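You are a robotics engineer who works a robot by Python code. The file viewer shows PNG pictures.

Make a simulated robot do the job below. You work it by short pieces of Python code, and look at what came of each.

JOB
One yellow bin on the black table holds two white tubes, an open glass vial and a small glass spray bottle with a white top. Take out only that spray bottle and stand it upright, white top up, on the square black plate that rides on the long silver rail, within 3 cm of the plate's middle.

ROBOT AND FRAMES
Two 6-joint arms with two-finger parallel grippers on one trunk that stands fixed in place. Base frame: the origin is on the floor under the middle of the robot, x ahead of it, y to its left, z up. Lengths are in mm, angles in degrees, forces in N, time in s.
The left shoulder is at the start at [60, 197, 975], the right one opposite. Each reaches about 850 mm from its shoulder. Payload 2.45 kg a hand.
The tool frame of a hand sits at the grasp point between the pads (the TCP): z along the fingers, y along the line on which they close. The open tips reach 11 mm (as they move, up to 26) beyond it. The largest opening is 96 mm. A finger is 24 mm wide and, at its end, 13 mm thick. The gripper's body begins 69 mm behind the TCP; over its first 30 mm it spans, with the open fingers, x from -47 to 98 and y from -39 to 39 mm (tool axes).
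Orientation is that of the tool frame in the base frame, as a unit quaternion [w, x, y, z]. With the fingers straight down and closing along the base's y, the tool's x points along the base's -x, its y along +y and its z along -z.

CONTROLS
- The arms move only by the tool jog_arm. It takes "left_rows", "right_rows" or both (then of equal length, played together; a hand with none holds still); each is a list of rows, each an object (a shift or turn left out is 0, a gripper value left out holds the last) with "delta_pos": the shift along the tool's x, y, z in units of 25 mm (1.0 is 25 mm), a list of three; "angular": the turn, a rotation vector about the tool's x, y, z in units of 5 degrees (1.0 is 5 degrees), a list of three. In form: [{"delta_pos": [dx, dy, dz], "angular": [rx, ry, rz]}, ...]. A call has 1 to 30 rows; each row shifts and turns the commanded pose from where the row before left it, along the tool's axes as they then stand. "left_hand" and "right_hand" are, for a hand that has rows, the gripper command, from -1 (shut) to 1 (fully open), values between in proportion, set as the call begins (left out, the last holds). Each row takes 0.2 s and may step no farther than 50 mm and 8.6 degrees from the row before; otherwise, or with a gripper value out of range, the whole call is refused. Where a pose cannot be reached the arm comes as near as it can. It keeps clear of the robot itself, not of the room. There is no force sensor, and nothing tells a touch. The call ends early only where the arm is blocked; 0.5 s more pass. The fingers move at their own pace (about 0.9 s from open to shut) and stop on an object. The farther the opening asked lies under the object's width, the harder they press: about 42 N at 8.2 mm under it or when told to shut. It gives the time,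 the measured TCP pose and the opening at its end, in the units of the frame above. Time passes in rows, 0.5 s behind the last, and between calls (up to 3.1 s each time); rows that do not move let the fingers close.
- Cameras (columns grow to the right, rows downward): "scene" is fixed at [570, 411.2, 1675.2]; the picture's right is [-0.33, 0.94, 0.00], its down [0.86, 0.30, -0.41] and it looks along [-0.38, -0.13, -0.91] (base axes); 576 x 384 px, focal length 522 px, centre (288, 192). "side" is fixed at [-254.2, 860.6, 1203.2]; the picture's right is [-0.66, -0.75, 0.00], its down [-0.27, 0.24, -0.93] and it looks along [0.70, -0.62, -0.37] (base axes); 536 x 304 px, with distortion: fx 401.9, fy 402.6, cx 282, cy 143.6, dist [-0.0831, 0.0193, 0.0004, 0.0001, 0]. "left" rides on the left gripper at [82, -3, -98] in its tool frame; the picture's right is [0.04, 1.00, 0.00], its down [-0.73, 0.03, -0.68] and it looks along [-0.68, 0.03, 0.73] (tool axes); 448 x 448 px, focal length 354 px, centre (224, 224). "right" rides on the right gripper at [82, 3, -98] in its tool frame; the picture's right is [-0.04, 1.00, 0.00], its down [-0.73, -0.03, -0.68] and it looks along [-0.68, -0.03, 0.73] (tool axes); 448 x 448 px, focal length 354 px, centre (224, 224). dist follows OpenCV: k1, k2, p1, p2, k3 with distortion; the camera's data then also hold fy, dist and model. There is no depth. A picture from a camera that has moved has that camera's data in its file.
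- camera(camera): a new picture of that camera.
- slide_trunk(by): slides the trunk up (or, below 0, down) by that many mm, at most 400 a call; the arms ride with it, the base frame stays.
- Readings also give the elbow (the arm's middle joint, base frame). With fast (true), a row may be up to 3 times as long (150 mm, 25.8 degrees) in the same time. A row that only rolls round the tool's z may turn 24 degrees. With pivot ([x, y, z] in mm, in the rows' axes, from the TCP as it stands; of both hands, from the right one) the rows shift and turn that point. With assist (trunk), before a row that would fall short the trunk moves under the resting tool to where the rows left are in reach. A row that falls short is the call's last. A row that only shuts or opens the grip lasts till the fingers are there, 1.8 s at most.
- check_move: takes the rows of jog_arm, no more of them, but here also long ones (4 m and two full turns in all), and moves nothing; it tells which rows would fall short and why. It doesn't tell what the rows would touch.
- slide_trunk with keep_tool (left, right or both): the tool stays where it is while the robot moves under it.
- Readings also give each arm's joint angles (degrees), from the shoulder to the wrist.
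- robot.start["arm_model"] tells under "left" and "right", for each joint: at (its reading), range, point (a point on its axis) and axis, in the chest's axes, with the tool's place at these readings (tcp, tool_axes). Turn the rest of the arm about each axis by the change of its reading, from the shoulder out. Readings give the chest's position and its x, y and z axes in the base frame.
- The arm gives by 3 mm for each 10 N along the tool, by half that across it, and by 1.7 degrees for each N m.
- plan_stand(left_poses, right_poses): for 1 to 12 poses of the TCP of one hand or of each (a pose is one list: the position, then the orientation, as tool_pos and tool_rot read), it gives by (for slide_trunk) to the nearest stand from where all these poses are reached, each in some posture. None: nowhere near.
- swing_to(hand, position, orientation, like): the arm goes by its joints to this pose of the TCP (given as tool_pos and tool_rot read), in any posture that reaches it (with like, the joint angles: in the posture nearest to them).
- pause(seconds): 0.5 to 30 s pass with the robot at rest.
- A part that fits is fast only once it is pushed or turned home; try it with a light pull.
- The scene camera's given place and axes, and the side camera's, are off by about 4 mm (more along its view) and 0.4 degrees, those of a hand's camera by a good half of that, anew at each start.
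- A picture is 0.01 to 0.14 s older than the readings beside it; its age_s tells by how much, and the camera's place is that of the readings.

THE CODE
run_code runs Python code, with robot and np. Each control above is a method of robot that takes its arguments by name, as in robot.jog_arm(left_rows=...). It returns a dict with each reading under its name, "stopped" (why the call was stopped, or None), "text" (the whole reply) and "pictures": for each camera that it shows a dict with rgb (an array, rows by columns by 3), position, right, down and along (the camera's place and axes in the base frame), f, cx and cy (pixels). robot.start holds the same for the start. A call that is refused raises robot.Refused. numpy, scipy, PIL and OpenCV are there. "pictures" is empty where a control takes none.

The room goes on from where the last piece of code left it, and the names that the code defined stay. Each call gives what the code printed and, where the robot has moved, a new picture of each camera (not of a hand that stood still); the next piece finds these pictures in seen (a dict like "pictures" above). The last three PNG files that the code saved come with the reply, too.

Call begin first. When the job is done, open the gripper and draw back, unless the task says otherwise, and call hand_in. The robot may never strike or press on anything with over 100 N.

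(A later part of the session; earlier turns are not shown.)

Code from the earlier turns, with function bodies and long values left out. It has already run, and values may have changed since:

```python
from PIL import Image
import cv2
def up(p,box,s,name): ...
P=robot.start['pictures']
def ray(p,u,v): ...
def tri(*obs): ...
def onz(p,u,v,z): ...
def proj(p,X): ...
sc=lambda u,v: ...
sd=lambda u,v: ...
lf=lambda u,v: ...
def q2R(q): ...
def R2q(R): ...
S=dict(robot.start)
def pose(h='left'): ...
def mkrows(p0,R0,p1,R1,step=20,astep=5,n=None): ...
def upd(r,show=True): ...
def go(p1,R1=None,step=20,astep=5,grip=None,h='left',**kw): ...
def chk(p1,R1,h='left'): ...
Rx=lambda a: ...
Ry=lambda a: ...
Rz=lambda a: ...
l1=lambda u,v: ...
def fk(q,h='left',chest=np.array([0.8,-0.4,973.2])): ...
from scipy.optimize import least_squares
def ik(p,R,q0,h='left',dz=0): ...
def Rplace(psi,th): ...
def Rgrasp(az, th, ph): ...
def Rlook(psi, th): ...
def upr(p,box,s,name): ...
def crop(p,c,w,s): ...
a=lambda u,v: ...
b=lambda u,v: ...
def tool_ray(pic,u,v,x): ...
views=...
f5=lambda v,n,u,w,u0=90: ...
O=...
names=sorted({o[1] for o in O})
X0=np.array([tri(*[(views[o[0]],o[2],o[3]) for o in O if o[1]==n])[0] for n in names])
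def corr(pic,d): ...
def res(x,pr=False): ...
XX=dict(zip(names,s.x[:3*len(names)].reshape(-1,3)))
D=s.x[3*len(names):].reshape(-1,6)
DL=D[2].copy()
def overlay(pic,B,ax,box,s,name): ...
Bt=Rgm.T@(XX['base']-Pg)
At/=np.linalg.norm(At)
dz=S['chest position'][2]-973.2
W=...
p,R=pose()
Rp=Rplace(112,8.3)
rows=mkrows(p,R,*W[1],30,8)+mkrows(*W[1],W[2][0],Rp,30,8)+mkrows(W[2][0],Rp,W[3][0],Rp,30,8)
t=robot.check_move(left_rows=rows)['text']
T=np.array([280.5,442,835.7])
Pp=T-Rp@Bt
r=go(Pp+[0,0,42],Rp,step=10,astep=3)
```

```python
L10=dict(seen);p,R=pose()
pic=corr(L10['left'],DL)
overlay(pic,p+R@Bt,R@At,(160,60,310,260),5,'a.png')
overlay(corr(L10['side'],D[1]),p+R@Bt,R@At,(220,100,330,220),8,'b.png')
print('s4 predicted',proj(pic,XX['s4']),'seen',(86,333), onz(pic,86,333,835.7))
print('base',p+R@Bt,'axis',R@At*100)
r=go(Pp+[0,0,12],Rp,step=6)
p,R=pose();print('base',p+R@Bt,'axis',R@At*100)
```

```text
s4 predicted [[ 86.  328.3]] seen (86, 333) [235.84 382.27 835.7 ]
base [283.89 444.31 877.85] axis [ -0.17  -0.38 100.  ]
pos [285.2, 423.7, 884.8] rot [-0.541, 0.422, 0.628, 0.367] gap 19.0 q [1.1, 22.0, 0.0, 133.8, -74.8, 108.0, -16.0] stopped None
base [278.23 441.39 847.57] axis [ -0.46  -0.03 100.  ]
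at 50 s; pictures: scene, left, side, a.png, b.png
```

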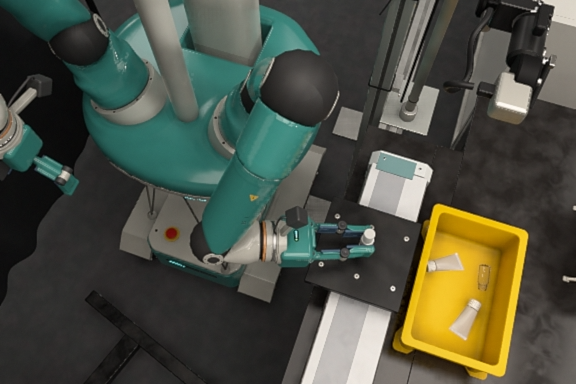

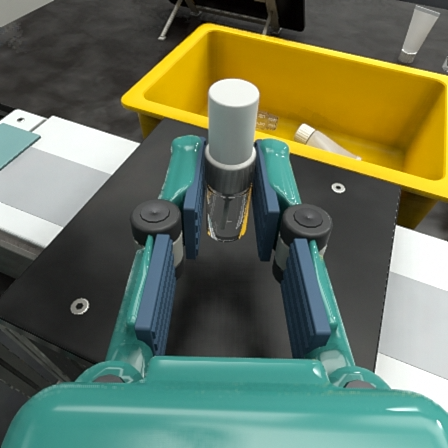

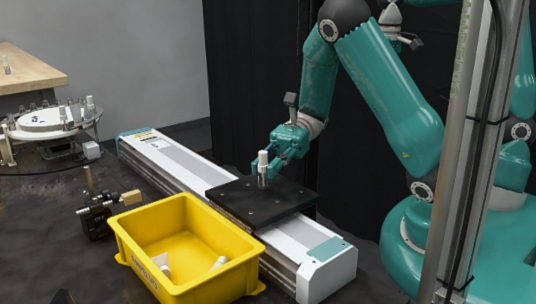

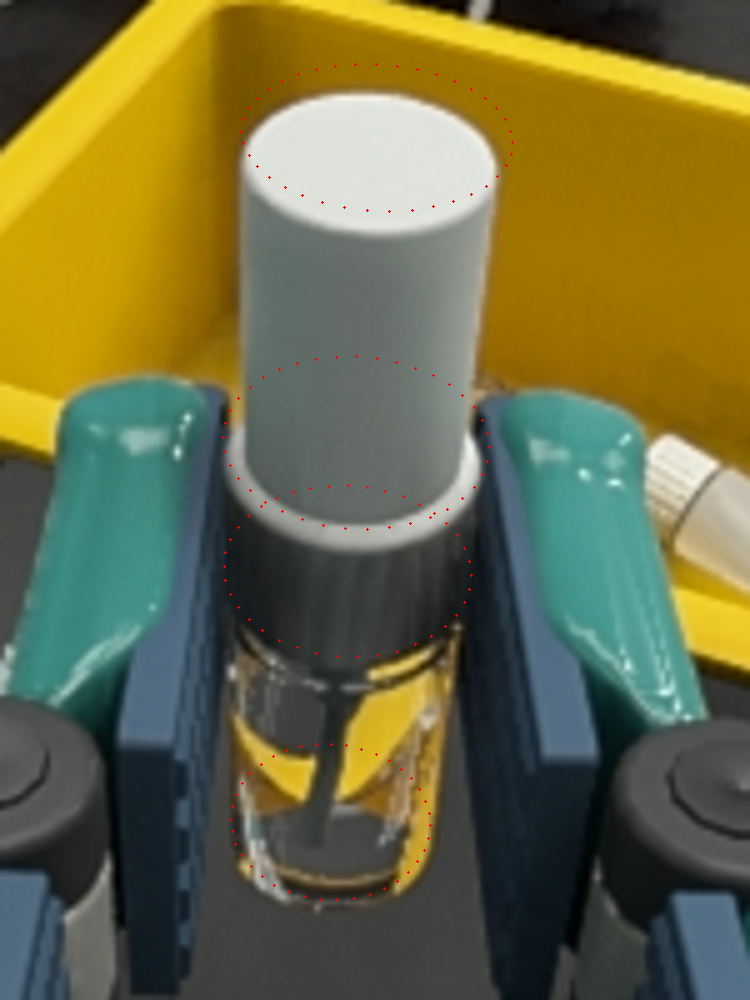

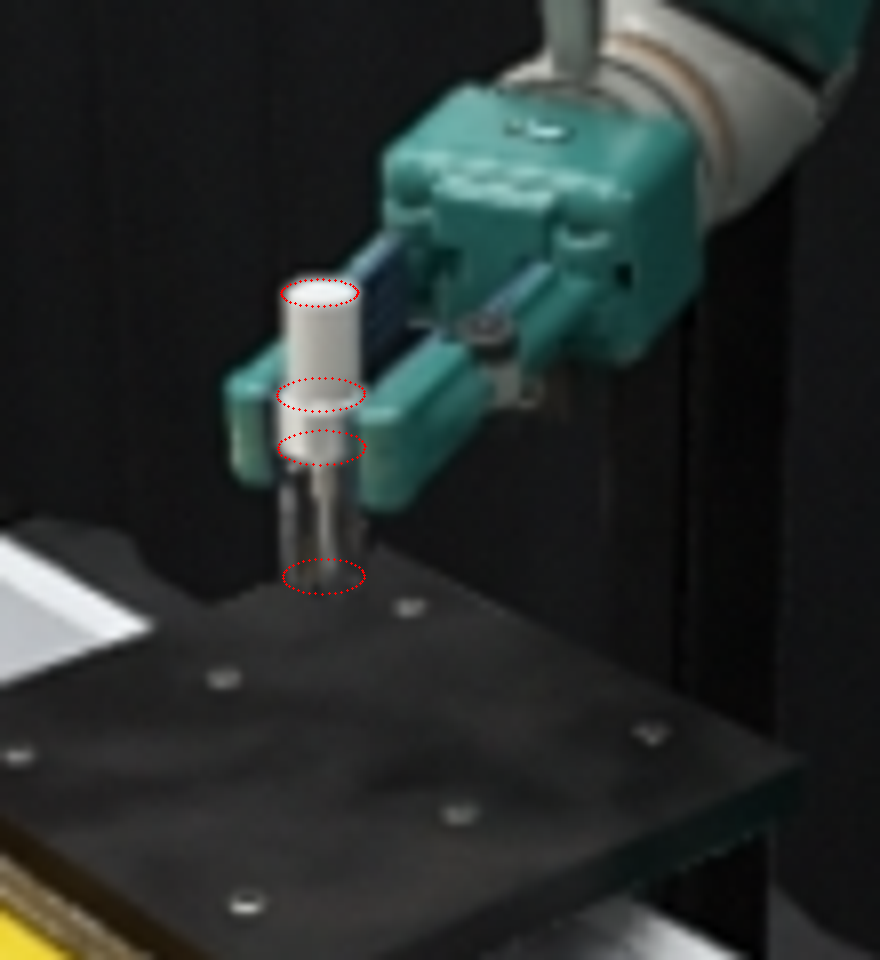

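```python
L11=dict(seen)
def cen(pic,u,v,w=12):
    g=pic['rgb'].astype(float).min(axis=2);u0,v0=int(u)-w,int(v)-w
    sub=g[v0:v0+2*w+1,u0:u0+2*w+1];ys,xs=np.nonzero(sub>(np.median(sub)+sub.max())/2)
    return u0+(xs.min()+xs.max())/2+.5,v0+(ys.min()+ys.max())/2+.5
views.update(l10=L10['left'],l11=L11['left']);vl=list(views)
O+=[('l10','s4',*cen(L10['left'],86,333)),('l11','s4',*cen(L11['left'],79,306)),('l11','s3',*cen(L11['left'],338,188,9))]
print(O[-3:])
s=least_squares(res,np.r_[X0.ravel(),np.zeros(6*(1+len(vl)))],loss='soft_l1');res(s.x,True)
sg=np.sqrt(np.diag(np.linalg.inv(s.jac.T@s.jac)))
X2=dict(zip(names,s.x[:3*len(names)].reshape(-1,3)));D2=s.x[3*len(names):].reshape(-1,6)
for i,n in enumerate(names):print(n,X2[n],sg[3*i:3*i+3])
print(D2[:3])
```

```text
[('l10', 's4', np.float64(87.0), np.float64(333.0)), ('l11', 's4', np.float64(83.5), np.float64(306.5)), ('l11', 's3', np.float64(338.5), np.float64(188.0))]
sd top [1.31 1.35]
base [276.16 589.62 753.51] [0.49 0.51 1.26]
c0 [308.68 595.5  754.4 ] [0.54 0.57 1.43]
c1 [321.6  597.67 752.09] [0.57 0.58 1.52]
s1 [324.7  384.   834.76] [0.87 0.8  1.48]
s2 [324.73 445.13 834.37] [0.73 0.7  1.34]
s3 [324.34 506.54 835.36] [0.5  0.56 0.65]
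s4 [235.12 384.43 834.59] [0.89 0.83 1.24]
s5 [234.99 445.13 835.2 ] [0.78 0.82 0.96]
s6 [234.81 505.75 835.25] [0.53 0.54 0.82]
ta [195.51 609.68 747.21] [0.92 0.72 2.19]
tb [224.1  627.35 751.72] [0.62 0.63 1.89]
tc [336.18 625.08 751.19] [0.57 0.61 1.31]
top [346.25 602.38 753.92] [0.6  0.66 1.44]
vial [249.61 664.81 754.24] [0.72 0.7  1.51]
[[ 1.37  0.99  4.11 -0.17 -0.13 -0.32]
 [-1.34  0.83 -6.59 -0.08 -0.26 -0.28]
 [-1.36  1.37 -1.81 -0.22 -0.2  -0.31]]
at 50 s; pictures: none, as the robot has not moved
```

```python
ref=cv2.cvtColor(L11['left']['rgb'],cv2.COLOR_RGB2GRAY).astype(np.float32)
def edge(pic):
    g=pic['rgb'][:,228:238].astype(float).mean(axis=1)
    b=g[70:90,2];t=(b[:4].mean()+b[-4:].mean())/2;i=np.argmax(b>t);e1=70+i-1+(t-b[i-1])/(b[i]-b[i-1])
    return round(e1,2)
def stepdown(d):
    p,R=pose()
    r=upd(robot.jog_arm(left_rows=mkrows(p,R,p+[0,0,-d],R,step=2.5)+[{}]),False)
    p,R=pose();pic=robot.camera(camera='left')['pictures']['left']
    print(d,'base',p+R@Bt,'axis',R@At*100,'gap',S['left_finger_gap'],'cap edge',edge(pic),'chest z',S['chest position'][2],r['stopped'])
    return pic
print(edge(L11['left']))
for d in (7,2,1.5,1.5): pic=stepdown(d)
```

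```text
78.09
7 base [278.37 441.8  841.32] axis [  0.42   0.03 100.  ] gap 19.0 cap edge 78.09 chest z 870.0 None
2 base [279.45 442.34 839.9 ] axis [  0.33   0.12 100.  ] gap 19.0 cap edge 78.09 chest z 870.0 None
1.5 base [279.25 440.64 837.8 ] axis [  0.33   0.12 100.  ] gap 19.0 cap edge 78.09 chest z 870.0 None
1.5 base [278.23 439.88 836.25] axis [  0.27  -0.21 100.  ] gap 19.0 cap edge 78.1 chest z 870.0 None
at 52 s; pictures: scene, left, side
```

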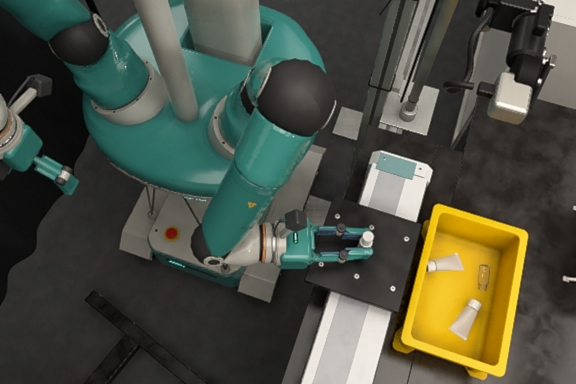

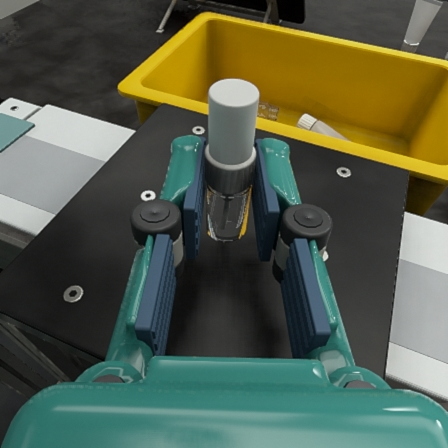

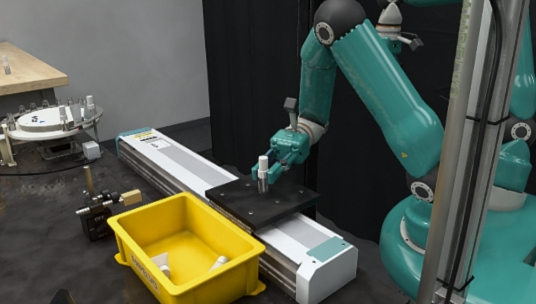

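```python
for d in (1,1): pic=stepdown(d)
up(pic,(160,130,310,300),6,'a.png')
```

```text
1 base [278.21 439.86 836.21] axis [  0.44  -0.48 100.  ] gap 19.0 cap edge 78.09 chest z 870.1 None
1 base [278.24 439.88 836.16] axis [  0.39  -0.79 100.  ] gap 19.0 cap edge 78.09 chest z 870.1 None
at 53 s; pictures: scene, side, a.png
```

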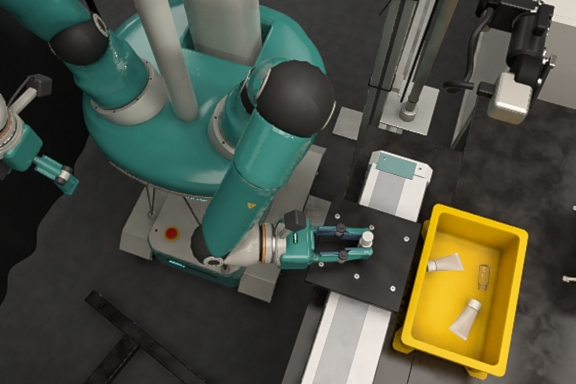

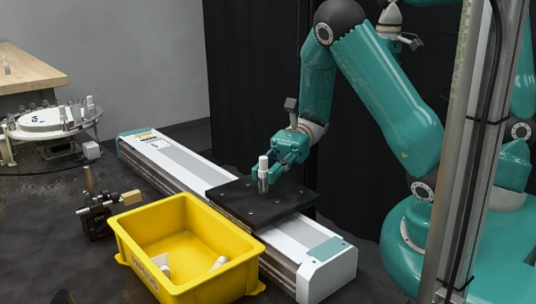

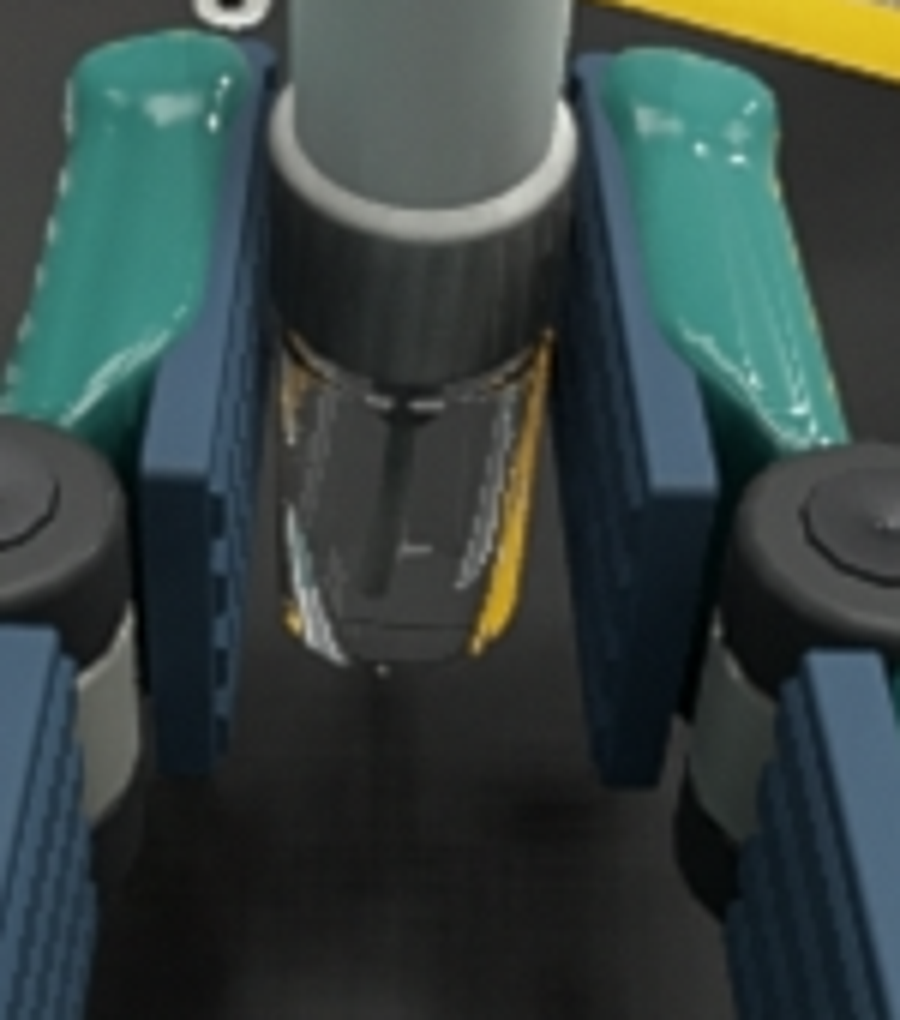

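```python
pic=stepdown(-1.3)
for g in (-0.52,-0.35,0.1):
    r=upd(robot.jog_arm(left_rows=[{}]*3,left_hand=g))
```

```text
-1.3 base [279.01 440.56 837.21] axis [  0.44  -0.48 100.  ] gap 19.0 cap edge 78.09 chest z 869.9 None
pos [287.2, 422.3, 873.2] rot [-0.542, 0.425, 0.627, 0.365] gap 22.9 q [1.7, 24.1, 0.0, 134.0, -74.8, 106.9, -14.1] stopped None
pos [287.0, 422.0, 873.1] rot [-0.542, 0.425, 0.626, 0.365] gap 30.8 q [1.7, 24.1, 0.0, 134.1, -74.8, 107.0, -14.0] stopped None
pos [287.4, 422.0, 873.5] rot [-0.542, 0.424, 0.627, 0.365] gap 52.8 q [1.7, 24.1, 0.0, 134.0, -74.8, 107.0, -14.2] stopped None
at 57 s; pictures: scene, left, side
```

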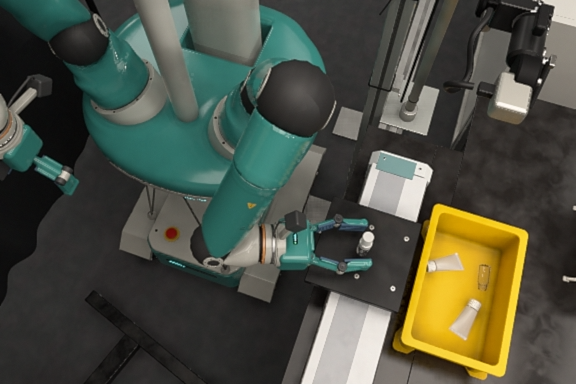

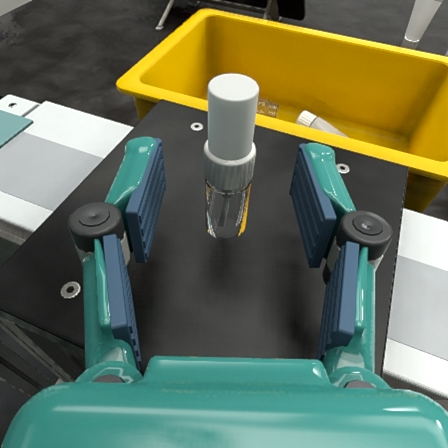

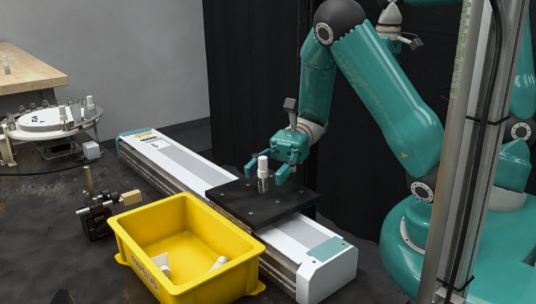

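```python
r=upd(robot.jog_arm(left_rows=[{}]*3,left_hand=1))
p,R=pose()
p1=p-45*R[:,2]+[0,0,8]
p2=p1+[35,-20,70];R2=Rplace(116,25)
rows=mkrows(p,R,p1,R,10,3)+mkrows(p1,R,p2,R2,12,3)
t=robot.check_move(left_rows=rows)['text'];print(t)
for pp,RR in((p1,R),(p2,R2)):
    q,e=ik(pp,RR,S['left_joint angles'],dz=dz);print(q.round(),e,(fk(q)[2]+[0,0,dz])[[3,5]].round())
if 'every row' in t: r=upd(robot.jog_arm(left_rows=rows))
r=upd(robot.pause(seconds=2))
```

```text
pos [287.0, 422.0, 873.5] rot [-0.542, 0.425, 0.626, 0.365] gap 95.5 q [1.6, 24.2, 0.0, 134.0, -74.7, 107.0, -14.1] stopped None
every row is in reach
[ -6.  26.   0. 130. -68. 111. -15.] 3.8656852854367965e-13 [[ 238.  277. 1146.]
 [ 385.  177.  920.]]
[-12.  16.   0. 112. -61. 112. -35.] 4.385283865128331e-13 [[ 186.  279. 1173.]
 [ 427.  180. 1052.]]
pos [337.6, 362.7, 957.5] rot [-0.456, 0.448, 0.714, 0.286] gap 95.5 q [-11.9, 15.9, 0.0, 112.3, -61.2, 112.3, -35.2] stopped None
pos [337.6, 362.7, 957.4] rot [-0.456, 0.448, 0.714, 0.286] gap 95.5 q [-11.9, 15.9, 0.0, 112.4, -61.2, 112.3, -35.1] stopped None
at 64 s; pictures: scene, left, side
```

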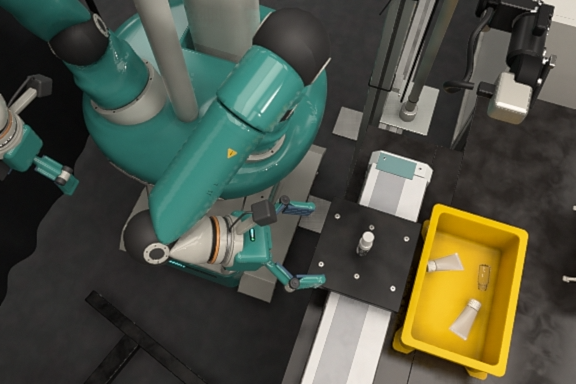

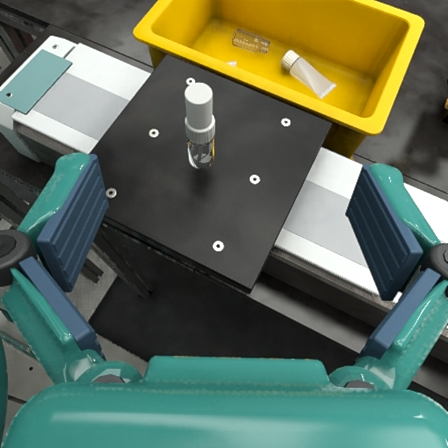

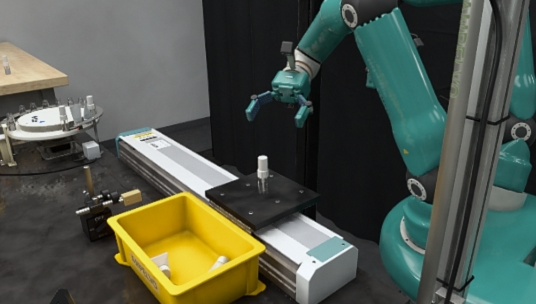

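```python
pic=corr(seen['left'],D2[2])
top,e=tri((pic,198.5,93),(corr(seen['scene'],D2[0]),368,236.5),(corr(seen['side'],D2[1]),262.5,157))
cs=np.array([onz(pic,u,v,835.2) for u,v in ((166,55),(331,123),(250,289))]);mid=(cs[0]+cs[2])/2
base=onz(pic,201.5,157,835.2)
print('top',top,e,'base',base,'plate middle',mid,'off',np.linalg.norm((base-mid)[:2]))
Image.fromarray(np.hstack([P['scene']['rgb'][:,290:],seen['scene']['rgb'][:,290:]])).resize((572*2,384*2),Image.BICUBIC).save('a.png')
```

```text
top [280.38 441.18 908.16] [0.52 0.11 0.59] base [278.88 443.16 835.2 ] plate middle [278.91 444.31 835.2 ] off 1.1527721839706901
at 64 s; pictures: a.png
```

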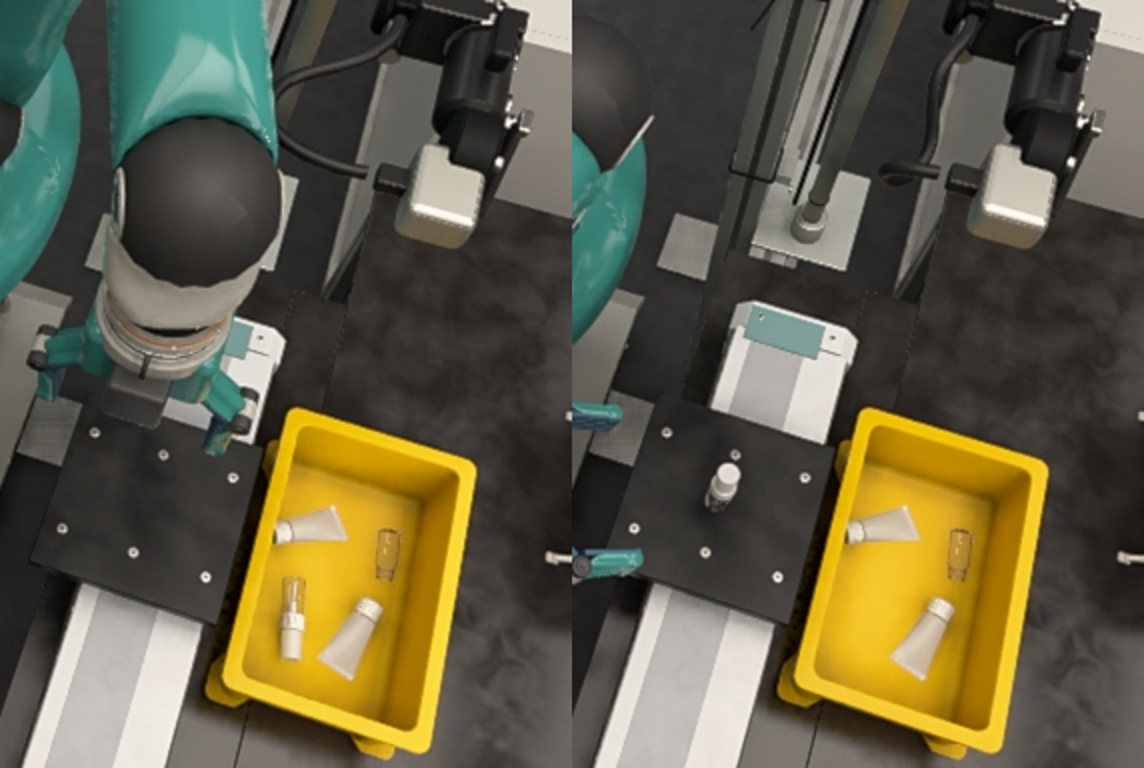

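Request:
hand_in()

```text
Handed in.
```

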